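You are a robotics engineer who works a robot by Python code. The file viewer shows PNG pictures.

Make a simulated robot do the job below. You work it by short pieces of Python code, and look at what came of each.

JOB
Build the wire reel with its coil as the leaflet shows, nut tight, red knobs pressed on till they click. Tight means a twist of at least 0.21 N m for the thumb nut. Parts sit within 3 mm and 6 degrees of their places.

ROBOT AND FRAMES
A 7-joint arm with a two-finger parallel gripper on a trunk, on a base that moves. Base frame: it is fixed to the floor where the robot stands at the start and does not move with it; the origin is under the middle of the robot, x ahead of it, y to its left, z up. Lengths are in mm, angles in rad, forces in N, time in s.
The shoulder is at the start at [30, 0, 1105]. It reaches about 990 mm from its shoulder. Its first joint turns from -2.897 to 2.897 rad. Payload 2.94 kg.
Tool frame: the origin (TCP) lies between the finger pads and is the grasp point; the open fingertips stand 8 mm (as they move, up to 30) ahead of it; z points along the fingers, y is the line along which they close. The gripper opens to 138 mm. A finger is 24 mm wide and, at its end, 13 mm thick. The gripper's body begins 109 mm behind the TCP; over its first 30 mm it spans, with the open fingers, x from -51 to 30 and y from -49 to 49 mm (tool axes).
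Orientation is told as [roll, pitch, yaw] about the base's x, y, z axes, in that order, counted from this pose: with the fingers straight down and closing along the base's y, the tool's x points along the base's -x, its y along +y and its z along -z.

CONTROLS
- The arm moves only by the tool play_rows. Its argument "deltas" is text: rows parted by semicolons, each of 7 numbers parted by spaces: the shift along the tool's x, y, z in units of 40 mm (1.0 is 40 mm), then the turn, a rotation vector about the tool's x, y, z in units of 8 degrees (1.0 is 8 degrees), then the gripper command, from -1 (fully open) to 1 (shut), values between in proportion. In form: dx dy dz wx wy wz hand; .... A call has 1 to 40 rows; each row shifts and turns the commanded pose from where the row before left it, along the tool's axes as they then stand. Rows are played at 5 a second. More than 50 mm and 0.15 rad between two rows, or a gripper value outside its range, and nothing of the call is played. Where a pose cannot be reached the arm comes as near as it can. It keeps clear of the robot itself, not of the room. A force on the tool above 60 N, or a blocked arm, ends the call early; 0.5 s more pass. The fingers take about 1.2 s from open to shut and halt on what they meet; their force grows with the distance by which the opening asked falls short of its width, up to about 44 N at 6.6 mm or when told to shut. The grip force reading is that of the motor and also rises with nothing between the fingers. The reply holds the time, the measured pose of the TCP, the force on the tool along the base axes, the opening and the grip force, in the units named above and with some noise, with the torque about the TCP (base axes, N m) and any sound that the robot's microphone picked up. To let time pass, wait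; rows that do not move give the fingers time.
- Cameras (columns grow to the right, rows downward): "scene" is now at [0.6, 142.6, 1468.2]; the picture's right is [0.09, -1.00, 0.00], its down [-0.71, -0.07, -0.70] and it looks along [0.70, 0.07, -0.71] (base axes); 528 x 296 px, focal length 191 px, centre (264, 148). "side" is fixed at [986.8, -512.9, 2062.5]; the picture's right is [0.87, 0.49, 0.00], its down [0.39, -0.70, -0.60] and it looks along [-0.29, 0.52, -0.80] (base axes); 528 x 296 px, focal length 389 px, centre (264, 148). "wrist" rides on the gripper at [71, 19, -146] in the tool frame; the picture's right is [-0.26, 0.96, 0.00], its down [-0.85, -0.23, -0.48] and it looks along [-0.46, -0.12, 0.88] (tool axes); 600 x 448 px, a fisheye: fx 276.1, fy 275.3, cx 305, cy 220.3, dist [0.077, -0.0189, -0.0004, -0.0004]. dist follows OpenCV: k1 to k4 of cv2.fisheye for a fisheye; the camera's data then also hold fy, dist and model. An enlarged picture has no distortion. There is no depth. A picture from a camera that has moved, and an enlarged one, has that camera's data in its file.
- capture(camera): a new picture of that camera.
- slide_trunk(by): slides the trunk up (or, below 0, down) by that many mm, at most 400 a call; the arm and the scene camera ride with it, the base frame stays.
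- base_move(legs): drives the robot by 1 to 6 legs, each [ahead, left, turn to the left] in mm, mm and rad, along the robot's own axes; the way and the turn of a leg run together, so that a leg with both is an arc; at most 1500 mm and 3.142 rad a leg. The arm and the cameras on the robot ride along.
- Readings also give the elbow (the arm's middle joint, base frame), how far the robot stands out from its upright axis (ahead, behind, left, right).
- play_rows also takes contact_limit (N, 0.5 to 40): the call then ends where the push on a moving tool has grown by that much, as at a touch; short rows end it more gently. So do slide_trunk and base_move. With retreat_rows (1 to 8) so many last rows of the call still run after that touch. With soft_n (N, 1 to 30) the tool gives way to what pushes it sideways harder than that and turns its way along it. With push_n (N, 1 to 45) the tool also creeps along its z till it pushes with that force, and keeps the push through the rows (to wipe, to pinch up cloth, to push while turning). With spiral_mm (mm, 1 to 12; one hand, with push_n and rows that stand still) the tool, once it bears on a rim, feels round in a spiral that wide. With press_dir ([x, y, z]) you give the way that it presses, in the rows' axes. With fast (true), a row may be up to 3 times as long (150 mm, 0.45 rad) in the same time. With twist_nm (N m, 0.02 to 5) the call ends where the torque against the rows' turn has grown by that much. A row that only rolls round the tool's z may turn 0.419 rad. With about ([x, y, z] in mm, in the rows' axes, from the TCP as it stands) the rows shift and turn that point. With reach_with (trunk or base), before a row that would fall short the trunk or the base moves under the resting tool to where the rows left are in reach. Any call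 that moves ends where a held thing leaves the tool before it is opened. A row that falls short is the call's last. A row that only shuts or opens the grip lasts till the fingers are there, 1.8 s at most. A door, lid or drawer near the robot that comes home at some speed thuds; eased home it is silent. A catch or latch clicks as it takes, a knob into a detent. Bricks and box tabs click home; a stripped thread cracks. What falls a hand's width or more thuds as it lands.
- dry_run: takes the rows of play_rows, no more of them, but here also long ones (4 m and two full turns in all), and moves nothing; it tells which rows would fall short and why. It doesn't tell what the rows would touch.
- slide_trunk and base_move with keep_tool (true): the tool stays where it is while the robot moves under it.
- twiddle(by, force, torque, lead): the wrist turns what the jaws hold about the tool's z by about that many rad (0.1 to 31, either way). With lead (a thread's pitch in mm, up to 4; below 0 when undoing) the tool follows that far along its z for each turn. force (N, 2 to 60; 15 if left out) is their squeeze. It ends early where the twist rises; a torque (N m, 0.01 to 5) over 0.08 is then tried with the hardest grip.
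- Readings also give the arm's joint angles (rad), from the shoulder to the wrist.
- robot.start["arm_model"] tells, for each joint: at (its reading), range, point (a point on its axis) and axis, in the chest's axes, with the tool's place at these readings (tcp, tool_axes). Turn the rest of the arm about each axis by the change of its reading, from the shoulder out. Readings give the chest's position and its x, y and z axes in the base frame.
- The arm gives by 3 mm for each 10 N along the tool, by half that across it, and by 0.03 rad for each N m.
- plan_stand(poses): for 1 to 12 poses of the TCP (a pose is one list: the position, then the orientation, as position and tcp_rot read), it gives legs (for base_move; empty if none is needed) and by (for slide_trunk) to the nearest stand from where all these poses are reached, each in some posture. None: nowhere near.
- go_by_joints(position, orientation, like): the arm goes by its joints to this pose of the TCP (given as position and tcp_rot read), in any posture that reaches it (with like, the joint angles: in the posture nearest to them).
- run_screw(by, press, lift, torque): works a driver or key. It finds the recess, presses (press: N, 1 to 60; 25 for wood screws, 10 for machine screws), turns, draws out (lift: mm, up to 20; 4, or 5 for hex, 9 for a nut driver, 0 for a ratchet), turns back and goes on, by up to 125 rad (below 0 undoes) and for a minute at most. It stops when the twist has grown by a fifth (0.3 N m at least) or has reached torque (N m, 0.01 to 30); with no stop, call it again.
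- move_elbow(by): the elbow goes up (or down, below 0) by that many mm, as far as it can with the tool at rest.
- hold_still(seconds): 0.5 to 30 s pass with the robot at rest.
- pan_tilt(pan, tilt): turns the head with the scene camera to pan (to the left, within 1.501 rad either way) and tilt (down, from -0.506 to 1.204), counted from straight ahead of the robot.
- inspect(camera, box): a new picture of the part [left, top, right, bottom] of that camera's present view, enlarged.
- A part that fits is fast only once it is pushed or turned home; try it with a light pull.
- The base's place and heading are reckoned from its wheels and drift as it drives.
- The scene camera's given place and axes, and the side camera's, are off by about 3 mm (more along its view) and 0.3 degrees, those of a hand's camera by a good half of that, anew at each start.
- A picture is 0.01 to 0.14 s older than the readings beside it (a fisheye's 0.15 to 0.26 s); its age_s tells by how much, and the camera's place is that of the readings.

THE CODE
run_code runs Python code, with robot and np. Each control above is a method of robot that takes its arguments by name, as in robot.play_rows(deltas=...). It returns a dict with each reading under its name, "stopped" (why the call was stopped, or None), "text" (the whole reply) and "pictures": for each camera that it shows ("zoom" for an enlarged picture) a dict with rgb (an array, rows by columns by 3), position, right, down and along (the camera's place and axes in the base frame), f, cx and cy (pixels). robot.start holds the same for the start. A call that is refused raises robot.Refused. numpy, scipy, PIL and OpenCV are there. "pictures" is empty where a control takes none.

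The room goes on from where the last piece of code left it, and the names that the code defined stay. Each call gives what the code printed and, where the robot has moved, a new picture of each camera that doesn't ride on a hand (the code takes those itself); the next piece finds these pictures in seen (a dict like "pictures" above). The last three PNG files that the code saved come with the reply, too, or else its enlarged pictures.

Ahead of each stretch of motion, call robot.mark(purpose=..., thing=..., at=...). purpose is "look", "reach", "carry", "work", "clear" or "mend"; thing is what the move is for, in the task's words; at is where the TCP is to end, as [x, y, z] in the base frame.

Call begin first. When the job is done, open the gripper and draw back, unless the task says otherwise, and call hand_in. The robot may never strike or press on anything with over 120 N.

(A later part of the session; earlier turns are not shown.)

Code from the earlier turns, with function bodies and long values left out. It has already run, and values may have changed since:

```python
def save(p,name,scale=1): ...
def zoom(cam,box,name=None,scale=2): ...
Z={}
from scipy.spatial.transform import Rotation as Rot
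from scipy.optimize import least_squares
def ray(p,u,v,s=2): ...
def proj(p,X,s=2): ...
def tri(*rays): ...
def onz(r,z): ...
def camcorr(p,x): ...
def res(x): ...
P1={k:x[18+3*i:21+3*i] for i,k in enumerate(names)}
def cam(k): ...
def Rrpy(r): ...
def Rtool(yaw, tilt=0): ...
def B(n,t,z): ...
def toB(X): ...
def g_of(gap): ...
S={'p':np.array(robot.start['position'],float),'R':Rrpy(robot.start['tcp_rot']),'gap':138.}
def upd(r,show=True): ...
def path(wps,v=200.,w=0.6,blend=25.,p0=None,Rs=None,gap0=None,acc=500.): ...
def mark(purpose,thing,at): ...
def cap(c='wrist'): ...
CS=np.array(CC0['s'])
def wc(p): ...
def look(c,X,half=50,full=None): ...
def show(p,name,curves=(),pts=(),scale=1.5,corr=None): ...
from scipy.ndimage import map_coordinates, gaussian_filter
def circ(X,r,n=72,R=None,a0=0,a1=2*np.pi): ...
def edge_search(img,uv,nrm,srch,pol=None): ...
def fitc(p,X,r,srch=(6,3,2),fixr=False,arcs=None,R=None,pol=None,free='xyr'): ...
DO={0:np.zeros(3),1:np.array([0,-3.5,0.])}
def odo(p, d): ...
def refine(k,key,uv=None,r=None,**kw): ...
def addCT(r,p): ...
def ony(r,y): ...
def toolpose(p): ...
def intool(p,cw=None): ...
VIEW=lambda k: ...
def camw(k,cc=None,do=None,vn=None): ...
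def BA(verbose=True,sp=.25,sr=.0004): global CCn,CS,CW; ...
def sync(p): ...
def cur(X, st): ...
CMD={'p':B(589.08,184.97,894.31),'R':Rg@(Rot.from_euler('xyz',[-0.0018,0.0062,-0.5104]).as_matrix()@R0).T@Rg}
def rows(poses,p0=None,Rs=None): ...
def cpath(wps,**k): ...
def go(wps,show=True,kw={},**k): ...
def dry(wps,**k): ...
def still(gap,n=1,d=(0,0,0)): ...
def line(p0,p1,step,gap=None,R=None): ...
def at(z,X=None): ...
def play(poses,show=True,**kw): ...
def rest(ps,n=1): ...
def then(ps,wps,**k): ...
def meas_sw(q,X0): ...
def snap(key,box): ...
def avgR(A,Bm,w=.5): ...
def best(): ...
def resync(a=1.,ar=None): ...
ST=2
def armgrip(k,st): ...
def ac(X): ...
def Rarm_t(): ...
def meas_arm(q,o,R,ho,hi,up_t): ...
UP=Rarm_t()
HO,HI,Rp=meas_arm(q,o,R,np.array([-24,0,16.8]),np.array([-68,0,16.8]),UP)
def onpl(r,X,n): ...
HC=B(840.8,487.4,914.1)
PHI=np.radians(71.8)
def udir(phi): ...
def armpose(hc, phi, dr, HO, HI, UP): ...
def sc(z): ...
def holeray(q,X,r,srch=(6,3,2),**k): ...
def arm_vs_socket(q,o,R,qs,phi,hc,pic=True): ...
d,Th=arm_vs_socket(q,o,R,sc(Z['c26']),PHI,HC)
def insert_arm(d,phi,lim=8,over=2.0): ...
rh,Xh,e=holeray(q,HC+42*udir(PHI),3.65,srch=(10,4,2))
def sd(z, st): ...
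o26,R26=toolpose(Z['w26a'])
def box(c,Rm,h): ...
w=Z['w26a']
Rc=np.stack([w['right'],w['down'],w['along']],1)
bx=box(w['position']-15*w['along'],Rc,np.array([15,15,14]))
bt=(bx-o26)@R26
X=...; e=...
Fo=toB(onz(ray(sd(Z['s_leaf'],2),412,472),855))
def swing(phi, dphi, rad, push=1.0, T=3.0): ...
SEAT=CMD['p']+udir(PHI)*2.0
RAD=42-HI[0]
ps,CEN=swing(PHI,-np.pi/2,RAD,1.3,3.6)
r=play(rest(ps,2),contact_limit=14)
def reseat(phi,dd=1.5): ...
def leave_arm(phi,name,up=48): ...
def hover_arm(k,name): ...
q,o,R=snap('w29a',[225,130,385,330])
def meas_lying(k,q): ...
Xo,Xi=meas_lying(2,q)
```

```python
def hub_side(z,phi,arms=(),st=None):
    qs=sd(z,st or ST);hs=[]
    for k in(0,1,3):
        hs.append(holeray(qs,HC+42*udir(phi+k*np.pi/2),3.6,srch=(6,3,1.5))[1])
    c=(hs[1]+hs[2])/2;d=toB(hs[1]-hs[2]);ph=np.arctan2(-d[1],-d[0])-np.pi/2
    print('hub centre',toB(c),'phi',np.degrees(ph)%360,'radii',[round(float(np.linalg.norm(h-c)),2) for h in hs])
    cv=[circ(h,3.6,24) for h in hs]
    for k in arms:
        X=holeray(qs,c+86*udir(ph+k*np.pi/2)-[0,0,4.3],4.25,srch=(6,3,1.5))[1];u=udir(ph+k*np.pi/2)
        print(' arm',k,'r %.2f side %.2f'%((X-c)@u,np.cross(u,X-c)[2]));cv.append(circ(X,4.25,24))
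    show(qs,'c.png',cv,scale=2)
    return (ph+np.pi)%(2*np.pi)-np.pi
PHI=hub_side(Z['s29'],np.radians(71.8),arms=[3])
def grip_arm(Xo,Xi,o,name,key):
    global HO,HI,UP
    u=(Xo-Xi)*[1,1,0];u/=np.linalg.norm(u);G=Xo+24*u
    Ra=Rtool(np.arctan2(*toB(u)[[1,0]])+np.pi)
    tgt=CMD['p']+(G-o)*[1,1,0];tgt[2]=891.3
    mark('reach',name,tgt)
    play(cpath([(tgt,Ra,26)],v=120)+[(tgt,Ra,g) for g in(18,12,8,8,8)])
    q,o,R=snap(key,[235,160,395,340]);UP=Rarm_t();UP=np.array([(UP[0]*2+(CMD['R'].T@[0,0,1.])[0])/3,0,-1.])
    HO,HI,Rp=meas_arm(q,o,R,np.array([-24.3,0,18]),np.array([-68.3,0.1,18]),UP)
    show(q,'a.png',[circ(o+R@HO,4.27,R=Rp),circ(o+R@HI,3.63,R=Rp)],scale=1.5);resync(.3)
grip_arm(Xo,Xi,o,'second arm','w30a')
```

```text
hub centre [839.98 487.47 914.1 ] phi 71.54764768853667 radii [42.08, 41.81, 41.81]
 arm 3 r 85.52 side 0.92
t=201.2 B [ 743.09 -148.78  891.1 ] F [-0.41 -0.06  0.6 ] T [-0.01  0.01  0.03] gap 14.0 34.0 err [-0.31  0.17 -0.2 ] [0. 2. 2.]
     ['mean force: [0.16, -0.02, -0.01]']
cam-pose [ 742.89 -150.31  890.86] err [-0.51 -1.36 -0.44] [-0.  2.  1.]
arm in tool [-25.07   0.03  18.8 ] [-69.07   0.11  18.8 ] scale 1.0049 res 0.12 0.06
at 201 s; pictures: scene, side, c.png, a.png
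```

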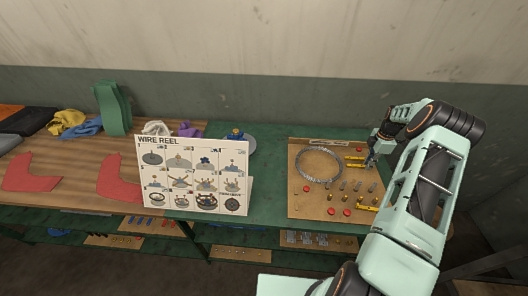

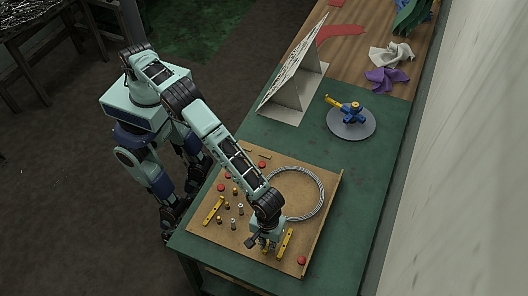

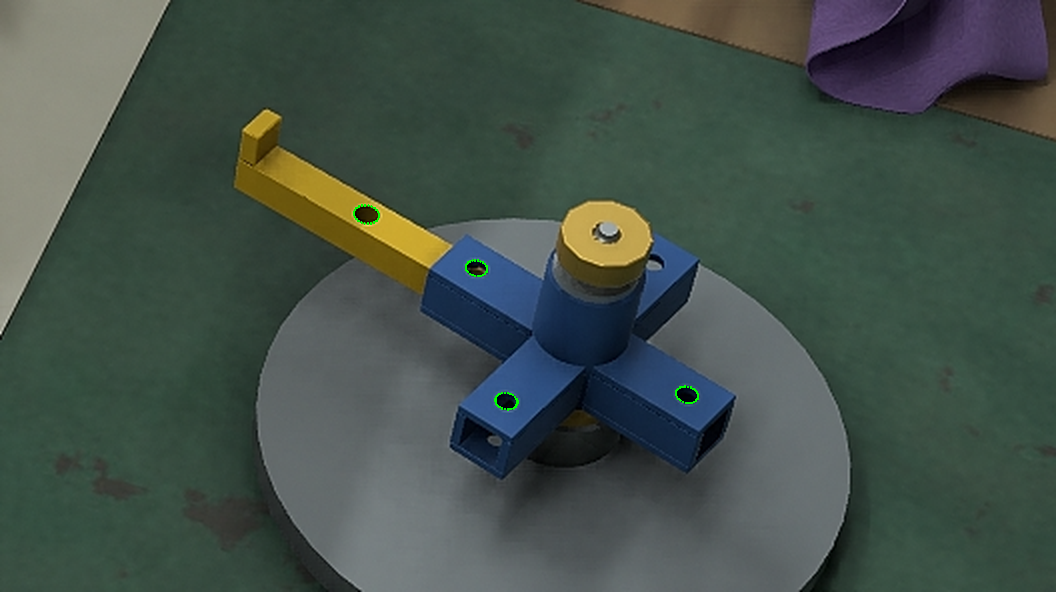

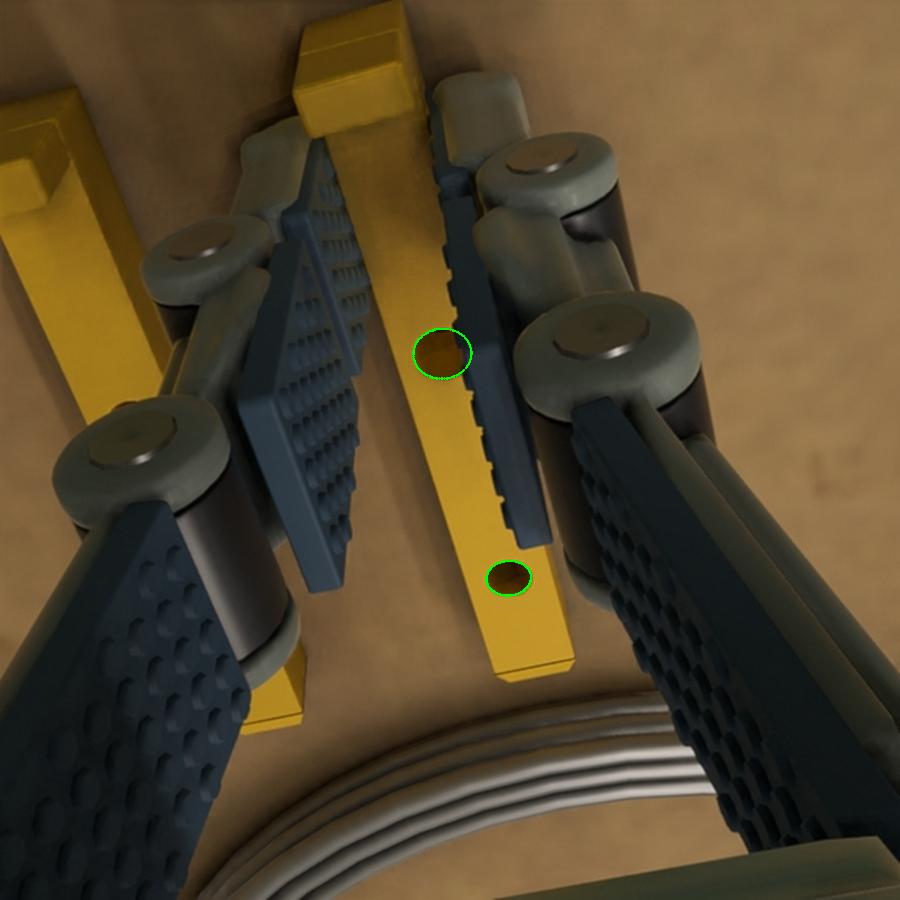

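```python
HCA=B(841.0,487.4,913.2)
def carry_arm(name,key,lift=60):
    global d,q,o,R
    pre,Rpre=armpose(HCA,PHI,42,HO,HI,UP);seat,_=armpose(HCA,PHI,0,HO,HI,UP)
    p=CMD['p'].copy();mark('carry',name,seat)
    ps=cpath([(p+[0,0,lift],None,None),(pre+udir(PHI)*70+[0,0,25],Rpre,None),(pre+udir(PHI)*12,Rpre,None)],v=220)
    ps=then(ps,[(pre,Rpre,None)],v=40)
    t=robot.dry_run(deltas=rows(ps))['text'];assert 'every row' in t,t
    play(rest(ps,3))
    q,o,R=snap(key,[250,230,410,390]);zc=look('scene',HC+udir(PHI)*40,44)
    d,Th=arm_vs_socket(q,o,R,sc(zc),PHI,HC);return seat
seat=carry_arm('second arm','w31a')
```

```text
t=205.3 B [791.41 341.95 928.9 ] F [ 0.35 -0.54 -0.1 ] T [-0.02  0.03 -0.01] gap 14.0 33.9 err [-1.13 -0.25  0.7 ] [4. 1. 2.]
     ['mean force: [0.3, 0.03, -0.49]']
cam-pose [791.26 341.31 929.1 ] err [-1.28 -0.89  0.89] [ 4. -2. -1.]
res [0.06 0.1  0.11 0.07] hub hole [826.47 447.09 914.09] [0.24, 0.24] arm hole [813.08 406.83 910.5 ] [0.17, 0.17] in tool [-69.14   0.15  18.8 ]
tri: along 42.42 side 0.04 height -3.59 (want -3.8)
wrist only: along 42.59 side -0.02 height -3.53
at 205 s; pictures: scene, side, a.png, b.png
```

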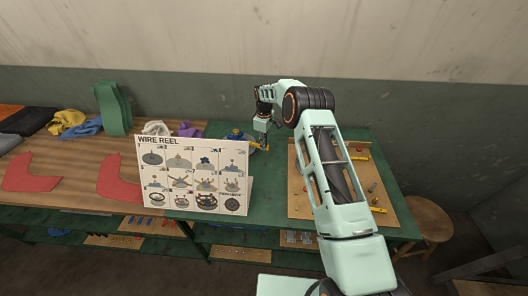

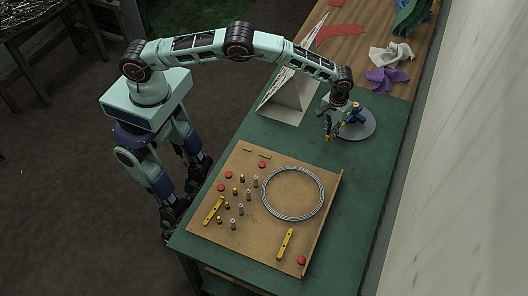

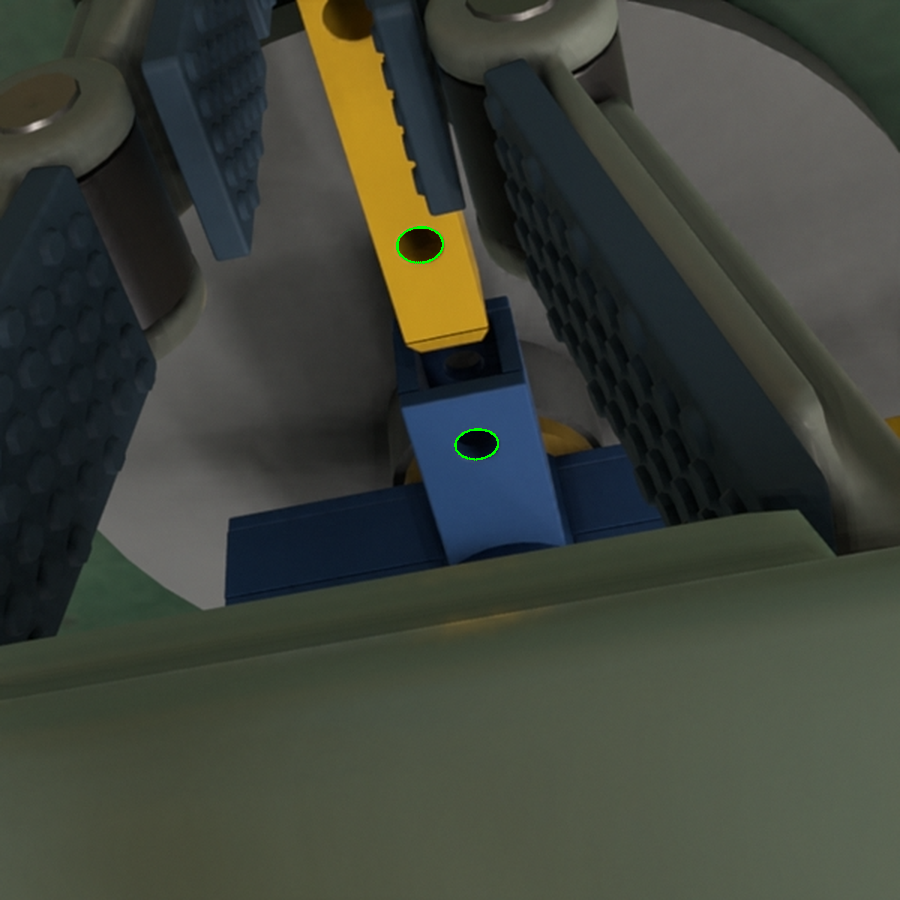

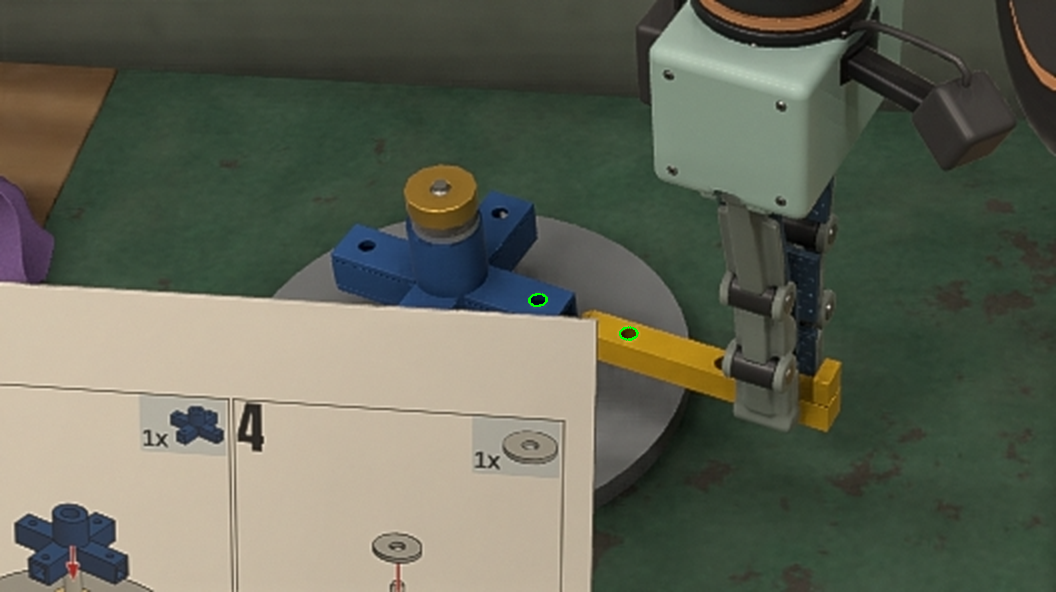

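```python
def check_seat(key,phi):
    q,o,R=snap(key,[280,230,380,330])
    rh,Xh,e=holeray(q,o+R@(HI-[0,0,3.8]),3.65,srch=(8,4,2),arcs=[(-20,160)] if False else None)
    t=R.T@(Xh-o);print('hub hole minus arm hole (tool x,y)',(t-HI)[:2],e);show(q,'a.png',[circ(Xh,3.65)],scale=1.5);return (t-HI)[0]
def swing(phi,dphi,rad,p0=1.6,p1=2.8,T=3.4):
    u=udir(phi);c=SEAT-u*rad;n=int(round(T/.2));ps=[]
    for i in range(1,n+1):
        s=i/n;s=s-np.sin(2*np.pi*s)/(2*np.pi)*.6;Rz=Rot.from_euler('z',dphi*s).as_matrix()
        ps.append((c+Rz@(u*(rad-p0-(p1-p0)*s)),Rz@CMD['R'],S['gap']))
    return ps,c
mark('work','second arm',seat)
u=udir(PHI);v=np.cross([0,0,1],u);SEAT=CMD['p']-v*(d@v)+[0,0,-3.8-d[2]]-u*(d@u)
insert_arm(d,PHI)
e=check_seat('w32a',PHI)
if abs(e)<0.8:
    ps,CEN=swing(PHI,np.radians(71.8)-np.pi/2-PHI,42-HI[0]);t=robot.dry_run(deltas=rows(ps))['text'];assert 'every row' in t,t
    mark('work','hub',ps[-1][0]);play(rest(ps,2))
    check_seat('w33a',PHI)
show(look('side',HC+udir(0)*20,44),'b.png',scale=2)
```

```text
t=208.6 B [805.7  383.72 928.7 ] F [-2.35 -4.38  0.1 ] T [-0.03  0.07  0.09] gap 14.0 34.7 err [-0.87 -0.63  0.71] [1. 2. 2.]
left to the nominal seat -2.0
cam-pose [805.68 380.81 929.49] err [-0.88 -3.54  1.51] [-2.  2.  2.]
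hub hole minus arm hole (tool x,y) [ 0.5 -0. ] 0.22701712359738246
t=212.5 B [735.61 522.29 928.5 ] F [-3.14 -0.28 -0.7 ] T [-0.02  0.07 -0.1 ] gap 14.0 34.6 err [-2.62  0.65  0.51] [ 1.  2. -8.]
     ['mean force: [-2.64, -0.8, -0.19]']
cam-pose [737.38 521.01 928.86] err [-0.85 -0.63  0.87] [-1.  2. -9.]
hub hole minus arm hole (tool x,y) [ 0.47 -0.38] 0.18253647443195828
at 213 s; pictures: scene, side, a.png, b.png
```

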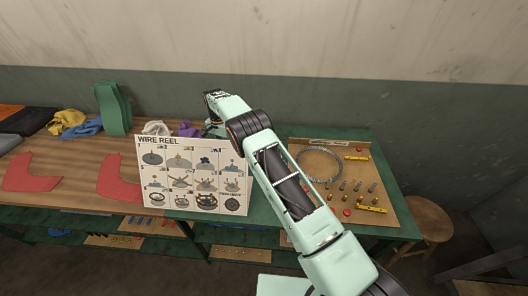

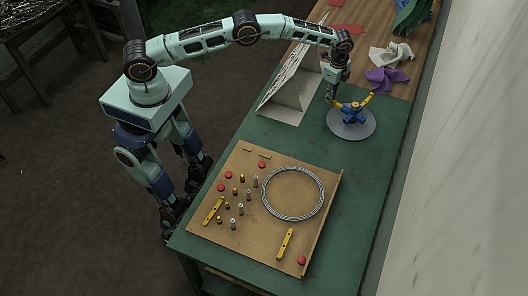

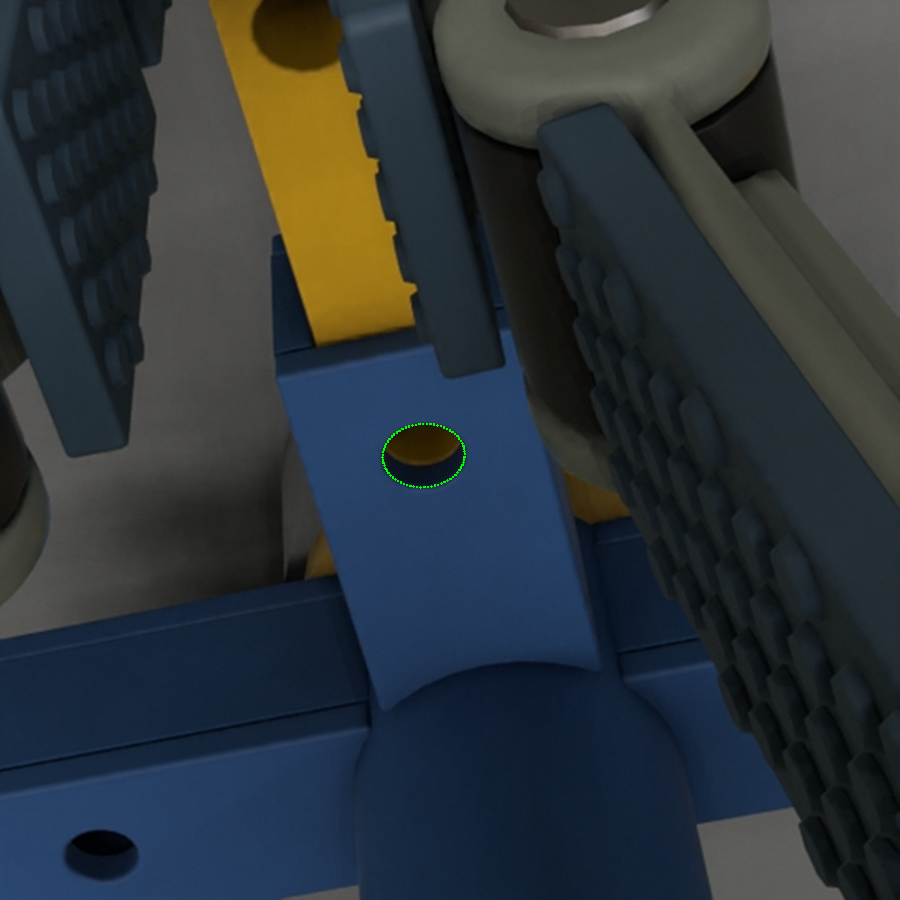

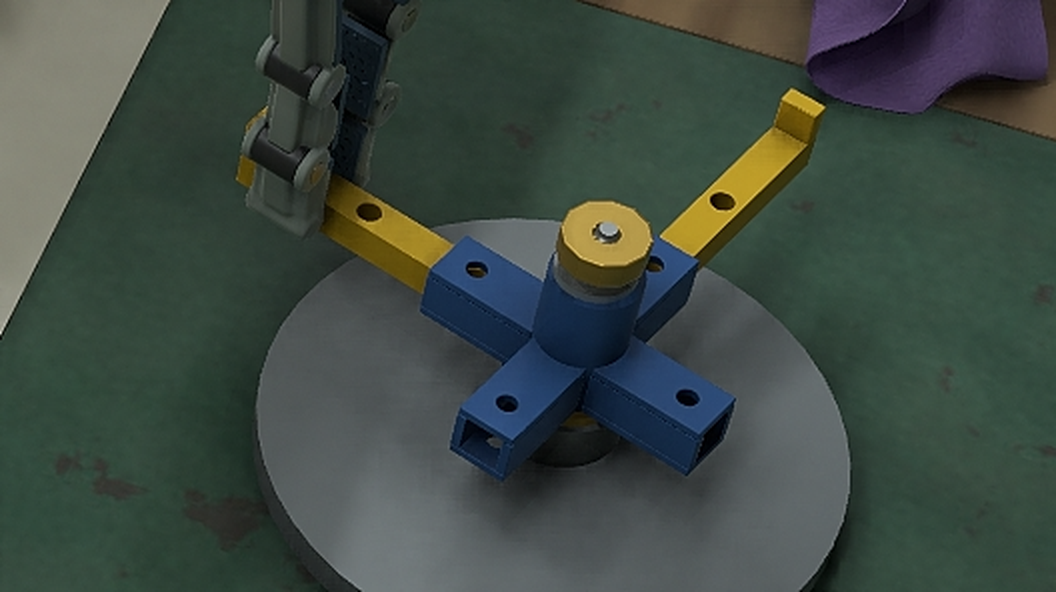

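```python
play(leave_arm(PHI-np.pi/2,'second arm'))
hover_arm(3,'third arm')
q,o,R=snap('w34a',[225,130,385,330]);resync(.5)
Xo,Xi=meas_lying(3,q)
zs=look('side',HC+udir(0)*20,44)
PHI=hub_side(zs,np.radians(71.8),arms=[2,3])
assert abs(np.linalg.norm(Xo-Xi)-44)<.6
grip_arm(Xo,Xi,o,'third arm','w35a')
```

```text
t=214.8 B [735.9  520.15 977.6 ] F [-0.05 -0.5  -0.3 ] T [ 0.04 -0.03  0.01] gap 30.1 0.1 err [-1.38 -1.8   1.61] [2. 2. 0.]
20 every row is in reach
t=219.5 B [ 789.72 -148.78  925.4 ] F [-0.33 -1.27 -0.1 ] T [-0.04  0.    0.05] gap 31.9 0.1 err [-1.42 -0.32  0.4 ] [ 1. -0. -0.]
     ['mean force: [-0.39, -0.02, 0.06]']
cam-pose [ 789.64 -150.46  926.16] err [-1.5  -1.99  1.16] [-1. -0.  0.]
[ 790.07 -125.61  872.73] 0.05478776773809516 [790.1  -81.64 872.69] 0.03707037809840132 43.974876826331275
hub centre [839.98 487.27 914.1 ] phi 71.96071242381292 radii [41.65, 41.73, 41.73]
 arm 2 r 85.22 side -1.07
 arm 3 r 85.25 side -0.12
t=222.0 B [ 790.46 -147.45  893.3 ] F [-0.18  0.22 -0.7 ] T [0.05 0.03 0.05] gap 14.1 34.5 err [-0.36  0.75  2.  ] [ 1.  1. -0.]
     ['mean force: [0.07, 0.24, 0.19]']
cam-pose [ 791.23 -148.67  892.43] err [ 0.4  -0.48  1.13] [ 0. -0. -0.]
arm in tool [-18.38   1.27  11.23] [-62.38   0.86  11.23] scale 0.9581 res 0.12 1.04
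at 222 s; pictures: scene, side, c.png, a.png
```

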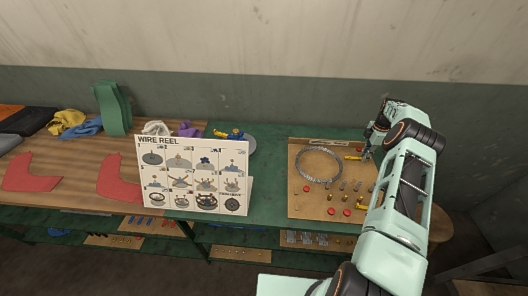

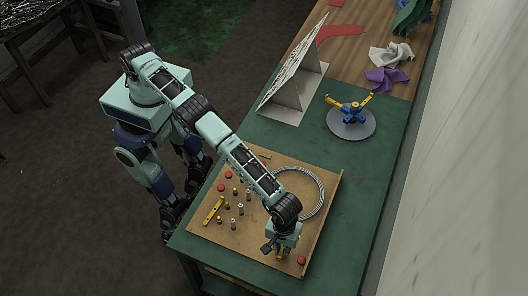

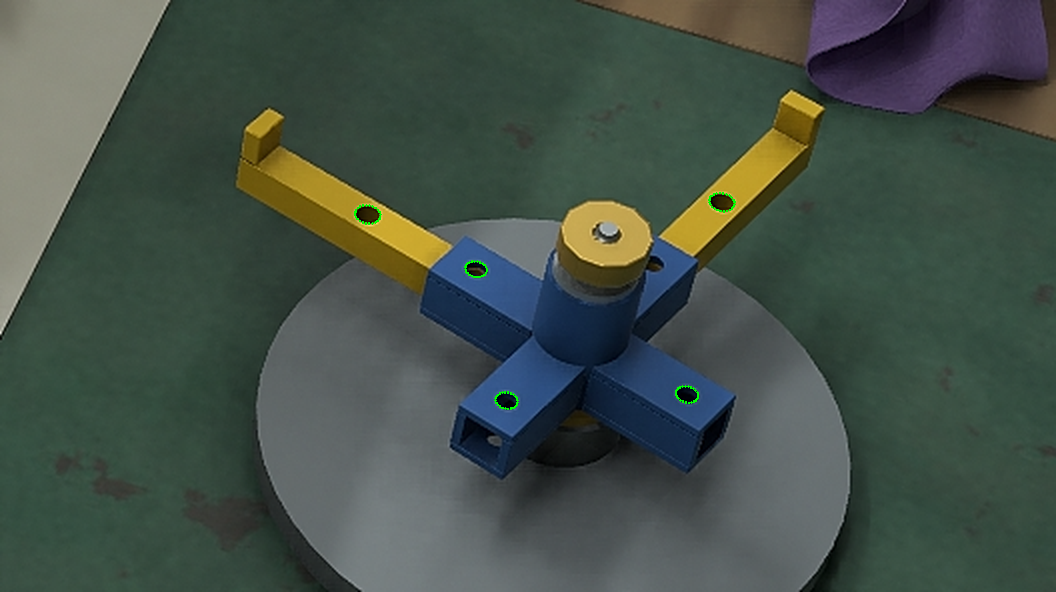

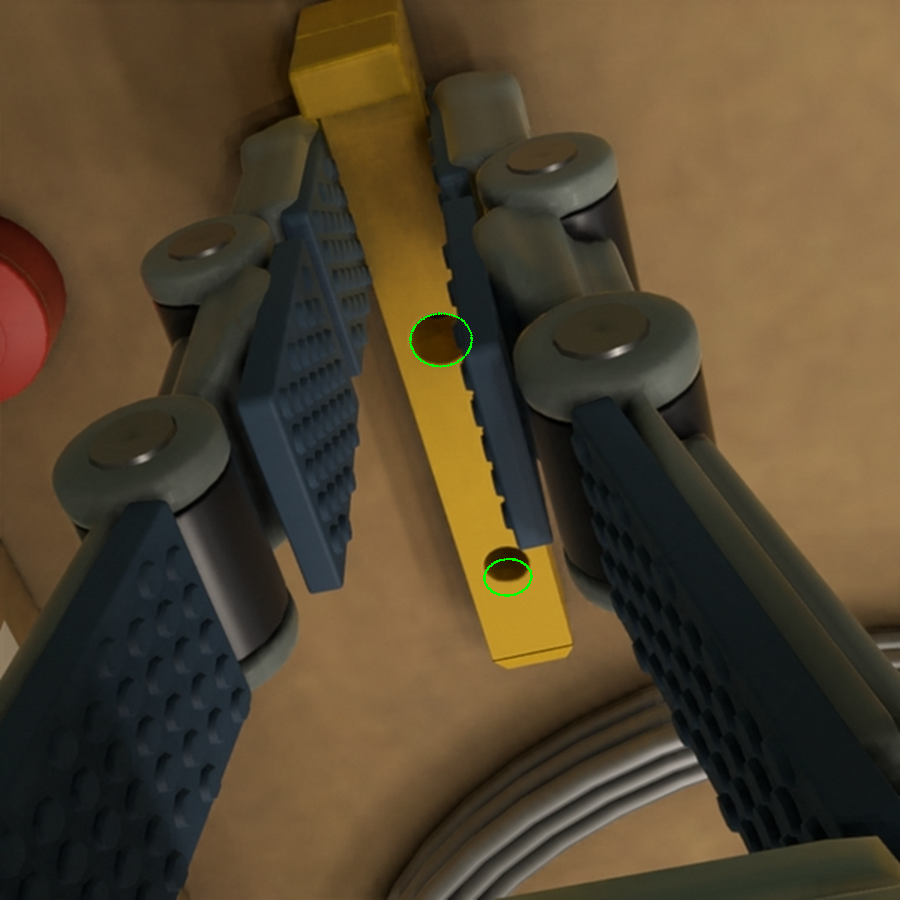

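```python
def coarse(p,X,r,rng=14,R=None,arcs=None,pol=None):
    img=np.stack([gaussian_filter(np.asarray(p['rgb'])[...,c].astype(float),1.0) for c in range(3)],-1)
    gy,gx=np.gradient(img,axis=(0,1));Rm=np.eye(3) if R is None else R
    a=np.linspace(0,2*np.pi,60,endpoint=False) if arcs is None else np.concatenate([np.radians(np.arange(u,v,5.)) for u,v in arcs])
    e=np.stack([np.cos(a),np.sin(a),0*a],1)@Rm.T;e2=np.stack([np.cos(a+.01),np.sin(a+.01),0*a],1)@Rm.T
    uv=proj(p,X+r*e,1);tg=proj(p,X+r*e2,1)-uv;tg/=np.linalg.norm(tg,axis=1)[:,None];nr=np.stack([tg[:,1],-tg[:,0]],1)
    du,dv=np.meshgrid(np.arange(-rng,rng+1),np.arange(-rng,rng+1))
    U=np.clip(np.round(uv[:,0,None,None]+du-.5).astype(int),0,img.shape[1]-1);V=np.clip(np.round(uv[:,1,None,None]+dv-.5).astype(int),0,img.shape[0]-1)
    g=np.linalg.norm(gx[V,U]*nr[:,0,None,None,None]+gy[V,U]*nr[:,1,None,None,None],axis=-1)
    sc_=np.sqrt(g).sum(0);i=np.unravel_index(sc_.argmax(),sc_.shape)
    c=proj(p,X,1)[0]+[du[i],dv[i]]
    return onpl(ray(p,*c,1),np.array(X,float),Rm[:,2])
def fitr(p,X,r,rng=14,R=None,arcs=None,free='xy',srch=(2.5,1.5)):
    return fitc(p,coarse(p,np.array(X,float),r,rng,R,arcs),r,srch=srch,R=R,arcs=arcs,free=free)
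def holeray(q,X,r,srch=(6,3,2),**k):
    Xf,rr,e=fitr(q,X,r,rng=int(srch[0]*2),**k);d=Xf-q['position'];return (q['position'],d/np.linalg.norm(d)),Xf,e
def meas_arm(q,o,R,ho,hi,up_t):
    Rp=R@Rot.align_vectors([up_t],[[0,0,-1.]])[0].as_matrix()@np.diag([1,-1,-1.])
    Xo,r1,e1=fitr(q,o+R@ho,4.27,R=Rp,arcs=[(-15,195)]);Xi,r2,e2=fitr(q,o+R@hi,3.63,R=Rp)
    k=44/np.linalg.norm(Xo-Xi);c=q['position'];Xo=c+(Xo-c)*k;Xi=c+(Xi-c)*k
    print('arm in tool',R.T@(Xo-o),R.T@(Xi-o),'scale',round(k,4),'res',round(e1,2),round(e2,2))
    assert abs(k-1)<.02 and max(e1,e2)<.3
    return R.T@(Xo-o),R.T@(Xi-o),Rp
z=Z['w35a'];o,R=toolpose(z)
HO,HI,Rp=meas_arm(wc(z),o,R,np.array([-24.3,0,19.5]),np.array([-68.3,0.1,19.5]),UP)
seat=carry_arm('third arm','w36a')
```

```text
arm in tool [-23.15   0.1   20.03] [-67.15   0.25  20.02] scale 1.0032 res 0.06 0.07
t=226.1 B [794.07 344.39 929.6 ] F [-0.12 -0.19 -0.3 ] T [-0.03  0.01 -0.01] gap 14.1 34.7 err [-0.13  0.73  0.21] [ 6.  2. -0.]
     ['mean force: [-0.09, 0.21, -0.28]']
cam-pose [794.   345.2  931.37] err [-0.2   1.54  1.97] [ 2. -1. -1.]
res [0.07 0.12 0.21 0.07] hub hole [826.39 447.06 915.94] [1.18, 1.18] arm hole [814.34 408.47 911.02] [0.95, 0.95] in tool [-67.2    0.24  20.03]
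tri: along 40.43 side 0.50 height -4.92 (want -3.8)
wrist only: along 43.34 side 0.01 height -2.61
at 226 s; pictures: scene, side, a.png, b.png
```

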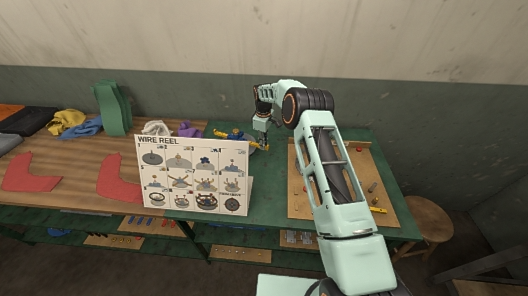

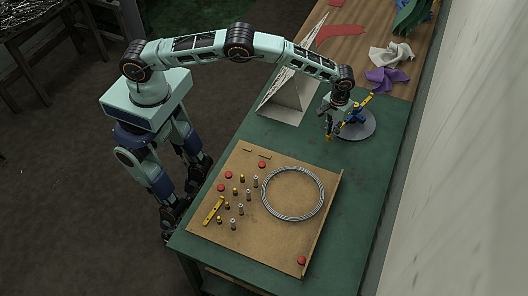

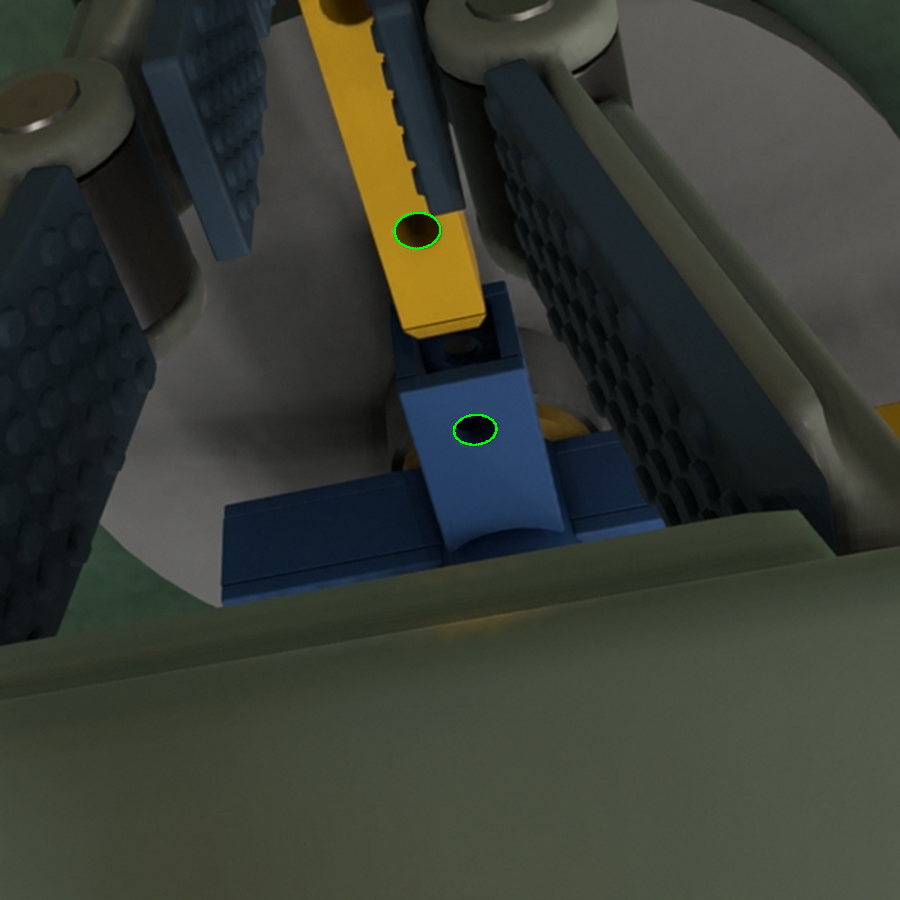

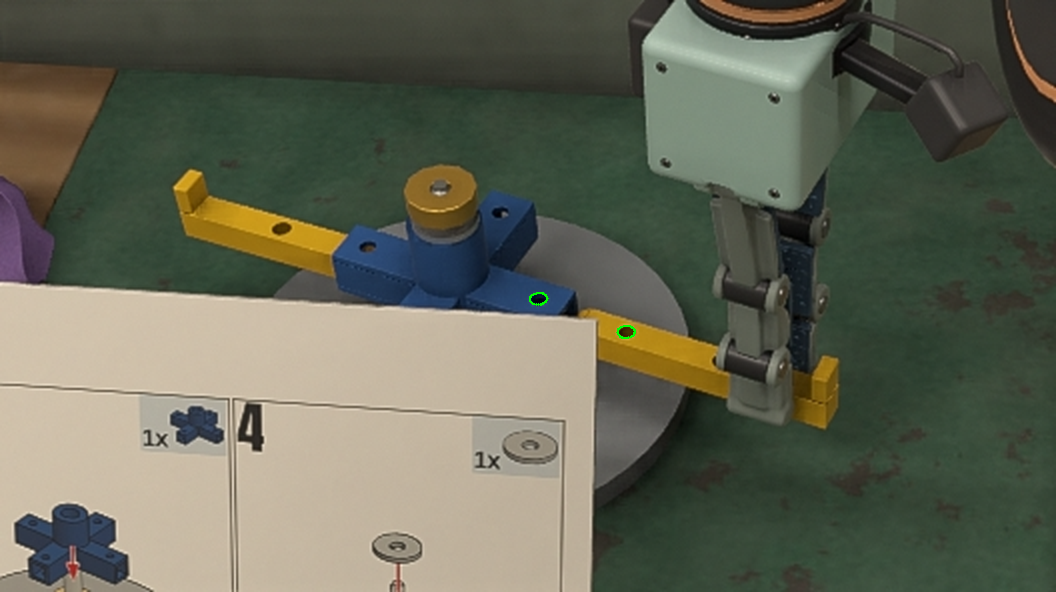

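```python
def arm_vs_socket(q,o,R,qs,phi,hc,pic=True):
    u=udir(phi);v=np.cross([0,0,1],u)
    rh,Xh,e1=holeray(q,hc+42*u,3.65,srch=(8,4,2));ra,Xa,e2=holeray(q,o+R@HI,3.63,srch=(4,2))
    sh,Yh,e3=holeray(qs,Xh,3.6,srch=(3,3,1.5));sa,Ya,e4=holeray(qs,Xa,3.55,srch=(3,3,1.5))
    duv=proj(qs,Yh)[0]-proj(qs,Ya)[0]
    s=least_squares(lambda x:proj(qs,Xh+rh[1]*x[0])[0]-proj(qs,Xa)[0]-duv,[0.])
    Th=Xh+rh[1]*s.x[0];d=Xa-Th
    print('res',np.round([e1,e2,e3,e4],2),s.fun,'along %.2f side %.2f height %.2f (want -3.8)'%(d@u,d@v,d[2]))
    if pic:
        show(q,'a.png',[circ(Xh,3.65),circ(Xa,3.63)],scale=1.5);show(qs,'b.png',[circ(Yh,3.65,24),circ(Ya,3.63,24)],scale=2)
    return d,Th
d,Th=arm_vs_socket(q,o,R,sc(look('scene',HC+udir(PHI)*40,44)),PHI,HC,False)
```

```text
res [0.07 0.12 0.2  0.07] [-0.45 -1.08] along 40.85 side 0.27 height -4.82 (want -3.8)
at 226 s; pictures: 247_zoom.png
```

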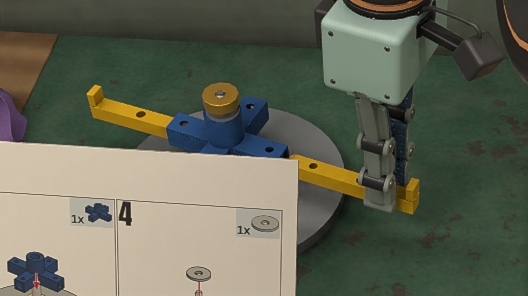

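```python
u=udir(PHI);v=np.cross([0,0,1],u);d=u*41.3+v*0.2+[0,0,-4.3]
mark('work','third arm',seat)
SEAT=CMD['p']-v*(d@v)+[0,0,-3.8-d[2]]-u*(d@u)
insert_arm(d,PHI)
e=check_seat('w37a',PHI);F=np.array(S['r']['contact_force'])@u;print('push',F)
if abs(e)<0.9:
    ps,CEN=swing(PHI,np.radians(71.8)-np.pi/2-PHI,42-HI[0]);t=robot.dry_run(deltas=rows(ps))['text'];assert 'every row' in t,t
    mark('work','hub',ps[-1][0]);play(rest(ps,2))
    check_seat('w38a',PHI)
show(look('side',HC+udir(0)*0,44),'b.png',scale=2)
```

```text
t=229.6 B [806.78 383.51 930.2 ] F [-1.66 -3.45 -0.8 ] T [-0.15  0.05  0.04] gap 14.1 34.4 err [-0.64 -1.39  0.31] [0. 6. 1.]
left to the nominal seat -2.0
cam-pose [806.44 382.3  930.68] err [-0.99 -2.6   0.78] [-3.  2.  0.]
hub hole minus arm hole (tool x,y) [ 0.37 -0.03] 0.11776343081734526
push 3.7938842948811216
t=233.5 B [738.57 521.69 930.7 ] F [-3.57 -0.54 -1.2 ] T [ 0.07  0.15 -0.13] gap 14.1 34.3 err [-1.01  1.69  0.81] [ 2.  7. -3.]
     ['mean force: [-3.46, -0.56, -1.52]']
cam-pose [738.3 520.9 931.9] err [-1.27  0.9   2.01] [ 0.  9. -4.]
hub hole minus arm hole (tool x,y) [ 0.59 -0.51] 0.06875369109899435
at 234 s; pictures: scene, side, a.png, b.png
```

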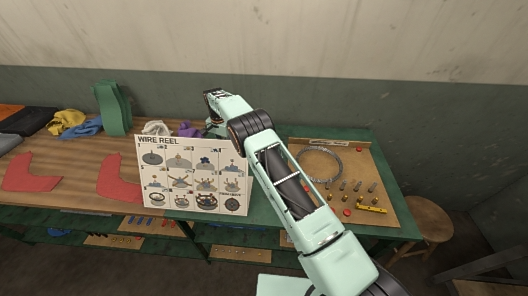

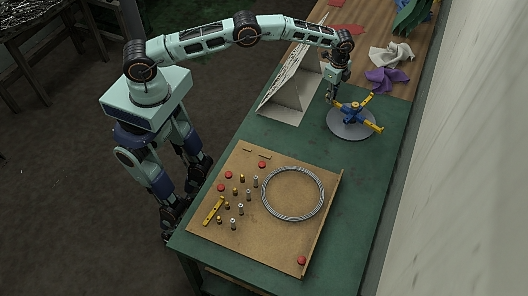

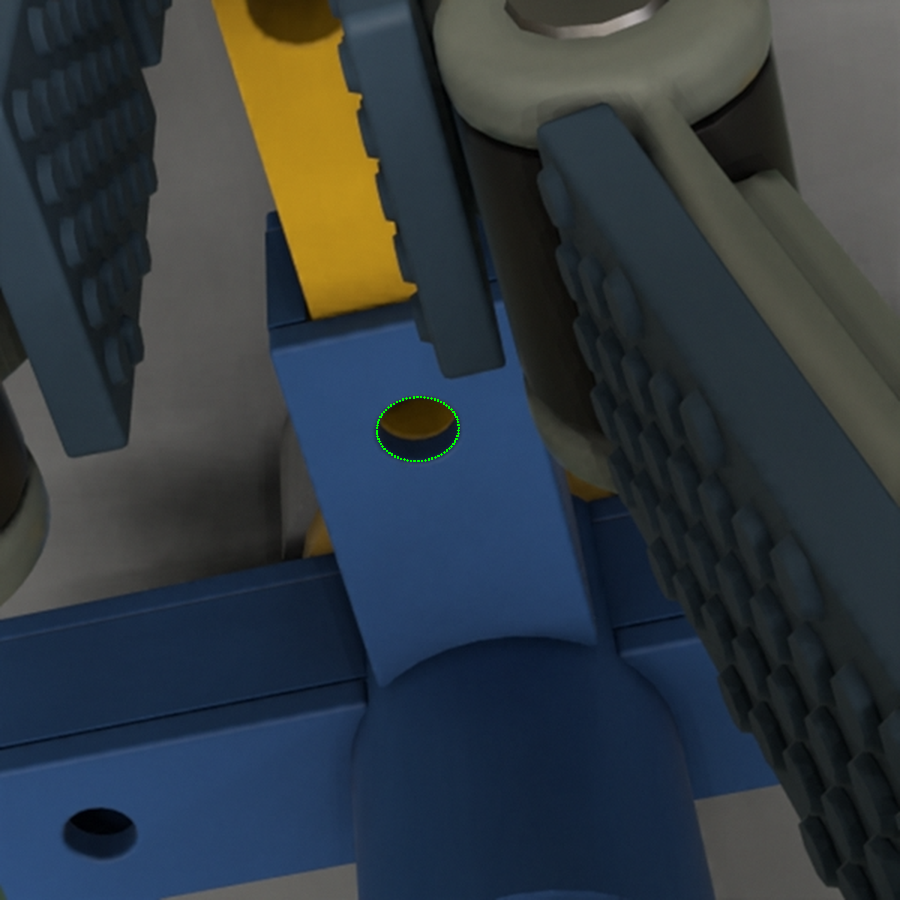

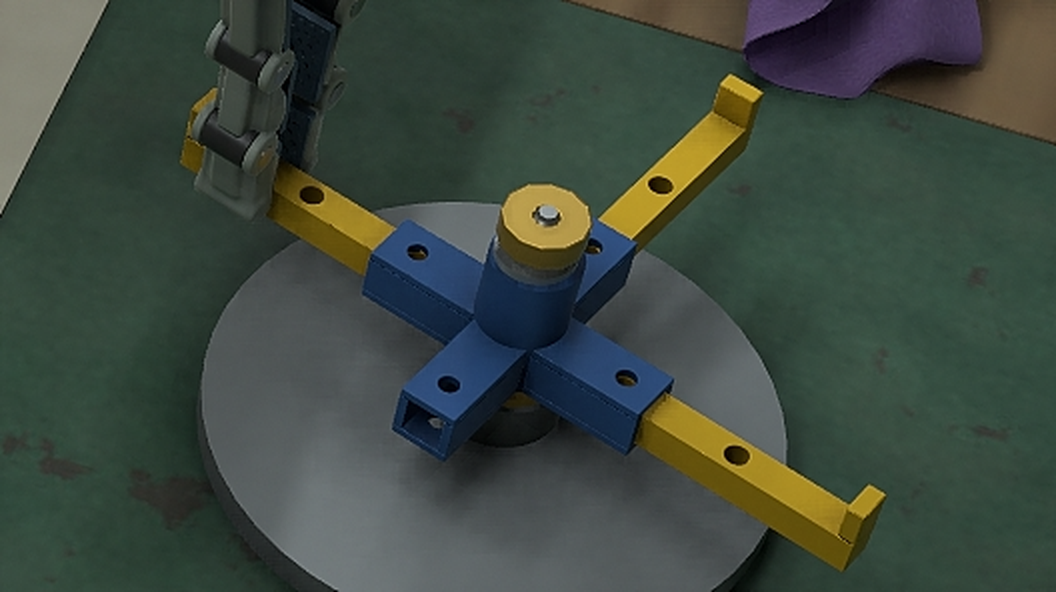

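```python
play(leave_arm(PHI-np.pi/2,'third arm'))
Xo,Xi=cur(P1['aDo'],2),cur(P1['aDi'],2);u=(Xo-Xi)/np.linalg.norm(Xo-Xi)
Ra=Rtool(np.arctan2(*toB(u)[[1,0]])-np.pi);print(toB(Xo),toB(cur(P1['pin3'],2)),toB(cur(P1['pin4'],2)))
mark('reach','fourth arm',at(891,Xo))
ps=cpath([(B(750,290,990),Rtool(np.radians(-25)),None),(at(985,Xo)+B(10,25,0),Ra,26),(at(940,Xo),Ra,26)],v=220)
t=robot.dry_run(deltas=rows(ps))['text'];print(len(ps),t);assert 'every row' in t
play(rest(ps,3))
q,o,R=snap('w39a',[225,110,425,310]);resync(.5)
Xo,r1,e=fitr(q,Xo,4.26);Xi,r2,e2=fitr(q,Xi,3.62);print(toB(Xo),e,toB(Xi),e2,np.linalg.norm(Xo-Xi))
show(q,'a.png',[circ(Xo,4.26),circ(Xi,3.62)],pts=[cur(P1[k],2) for k in('pin3','pin4')],scale=2)
zs=look('side',HC,44)
PHI=hub_side(zs,np.radians(71.8),arms=[1,2,3])
```

```text
t=235.6 B [738.93 520.35 978.8 ] F [ 0.88 -0.29  0.2 ] T [0.01 0.02 0.  ] gap 29.2 0.1 err [0.31 0.04 0.91] [-3. -2. -1.]
[525.49 -96.38 872.73] [559.34 -69.36 896.18] [ 559.28 -129.29  896.15]
19 every row is in reach
t=240.1 B [526.6  -96.99 941.2 ] F [-0.06 -0.6  -0.3 ] T [-0.01 -0.03  0.  ] gap 26.2 0.2 err [ 1.12 -0.62  1.2 ] [ 0.  0. -2.]
     ['mean force: [0.14, -0.05, -0.17]']
cam-pose [527.57 -97.56 940.52] err [ 2.09 -1.18  0.52] [-2.  3. -4.]
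[526.1  -97.04 872.73] 0.05059417612597715 [ 521.55 -140.75  872.7 ] 0.06667372224930807 43.944835401199946
hub centre [840.27 486.71 914.1 ] phi 71.34614700177428 radii [41.94, 42.03, 42.03]
 arm 1 r 86.15 side -0.12
 arm 2 r 85.82 side 0.01
 arm 3 r 85.90 side -0.14
at 240 s; pictures: scene, side, a.png, c.png
```

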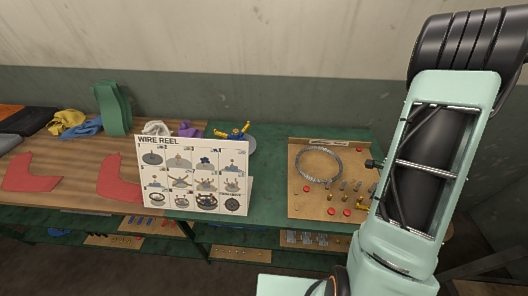

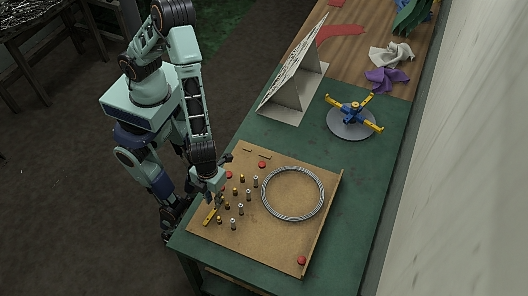

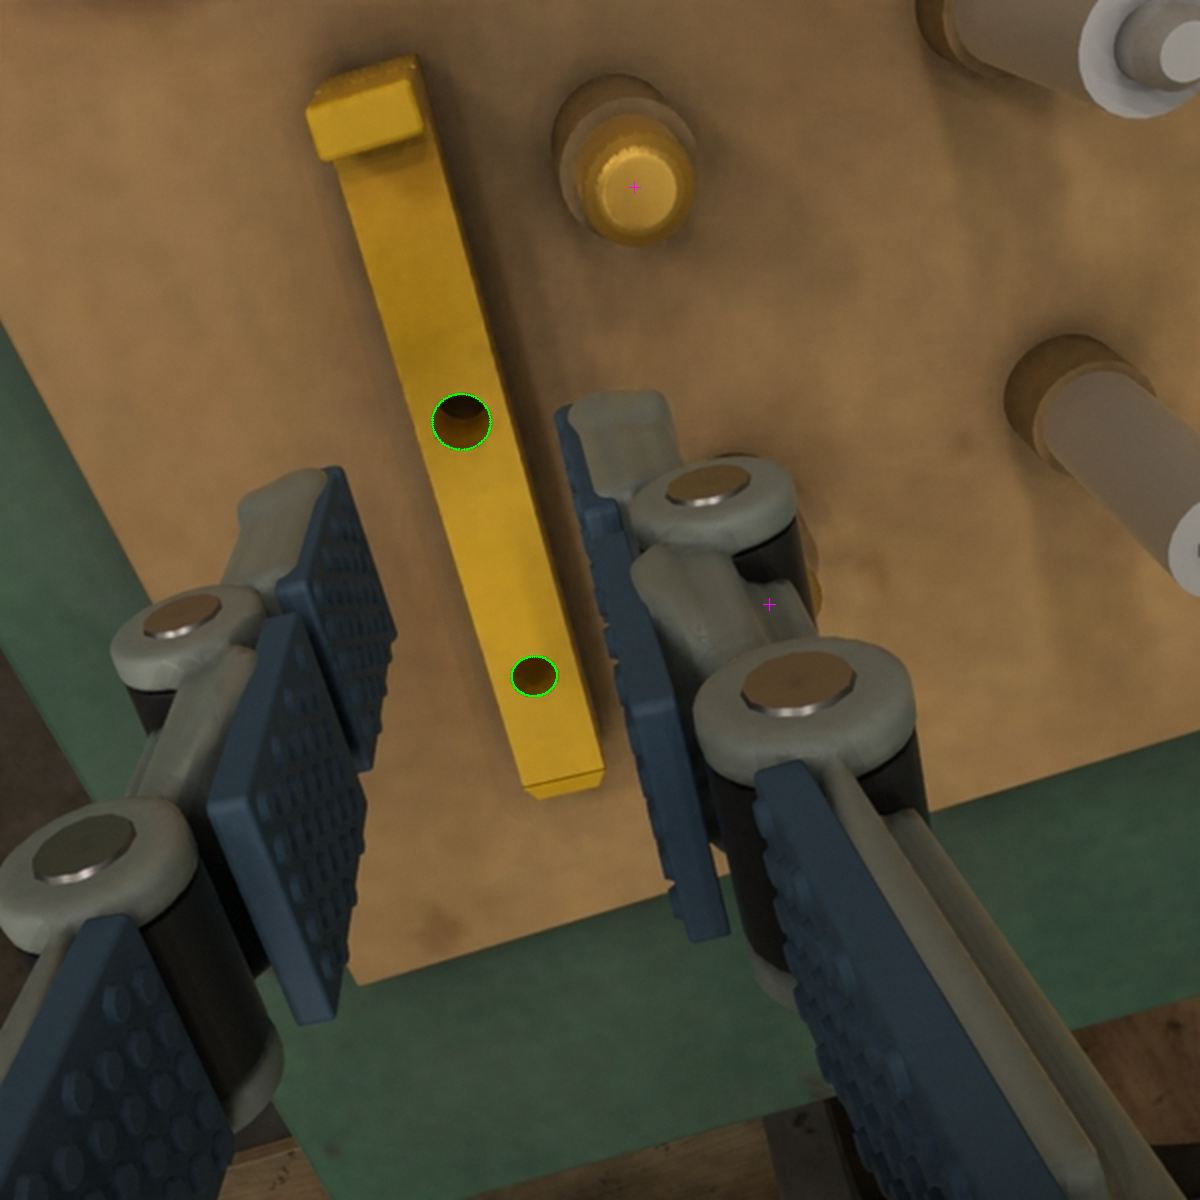

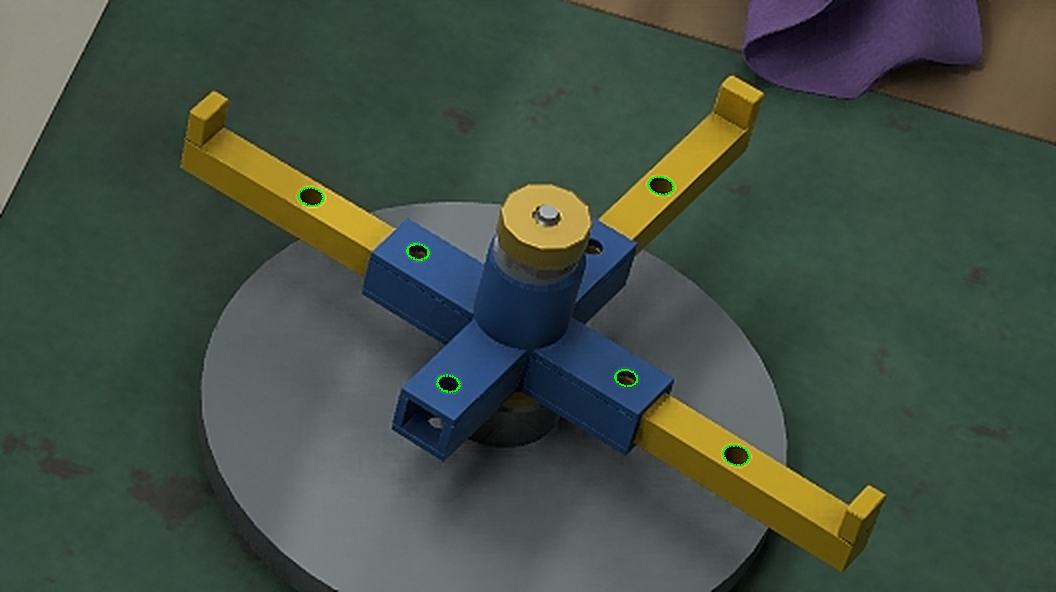

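```python
u=(Xo-Xi)*[1,1,0];u/=np.linalg.norm(u);G=Xo+.5*u
Ra=Rtool(np.arctan2(*toB(u)[[1,0]])-np.pi)
tgt=CMD['p']+(G-o)*[1,1,0];tgt[2]=891.3
mark('reach','fourth arm',tgt)
play(cpath([(tgt,Ra,24)],v=110)+[(tgt,Ra,g) for g in(17,12,8,8,8)])
q,o,R=snap('w40a',[235,140,395,320]);UP=Rarm_t();UP=np.array([(UP[0]*2+(CMD['R'].T@[0,0,1.])[0])/3,0,-1.])
try:
    HO,HI,Rp=meas_arm(q,o,R,np.array([-.5,0,18.5]),np.array([-44.5,0.1,18.5]),UP)
    show(q,'a.png',[circ(o+R@HO,4.27,R=Rp),circ(o+R@HI,3.63,R=Rp)],scale=2)
except AssertionError: show(q,'a.png',scale=2)
resync(.3)
```

```text
t=243.0 B [523.74 -96.5  892.9 ] F [-0.38 -0.77 -0.7 ] T [ 0.03 -0.01  0.02] gap 13.8 41.6 err [-1.13 -0.69  1.6 ] [-2.  0. -0.]
     ['mean force: [0.03, 0.21, 0.15]']
cam-pose [524.08 -94.39 892.97] err [-0.78  1.42  1.67] [-0.  2. -3.]
arm in tool [-1.42 -0.1  20.02] [-45.42  -0.11  20.02] scale 1.0094 res 0.17 0.1
at 243 s; pictures: scene, side, a.png
```

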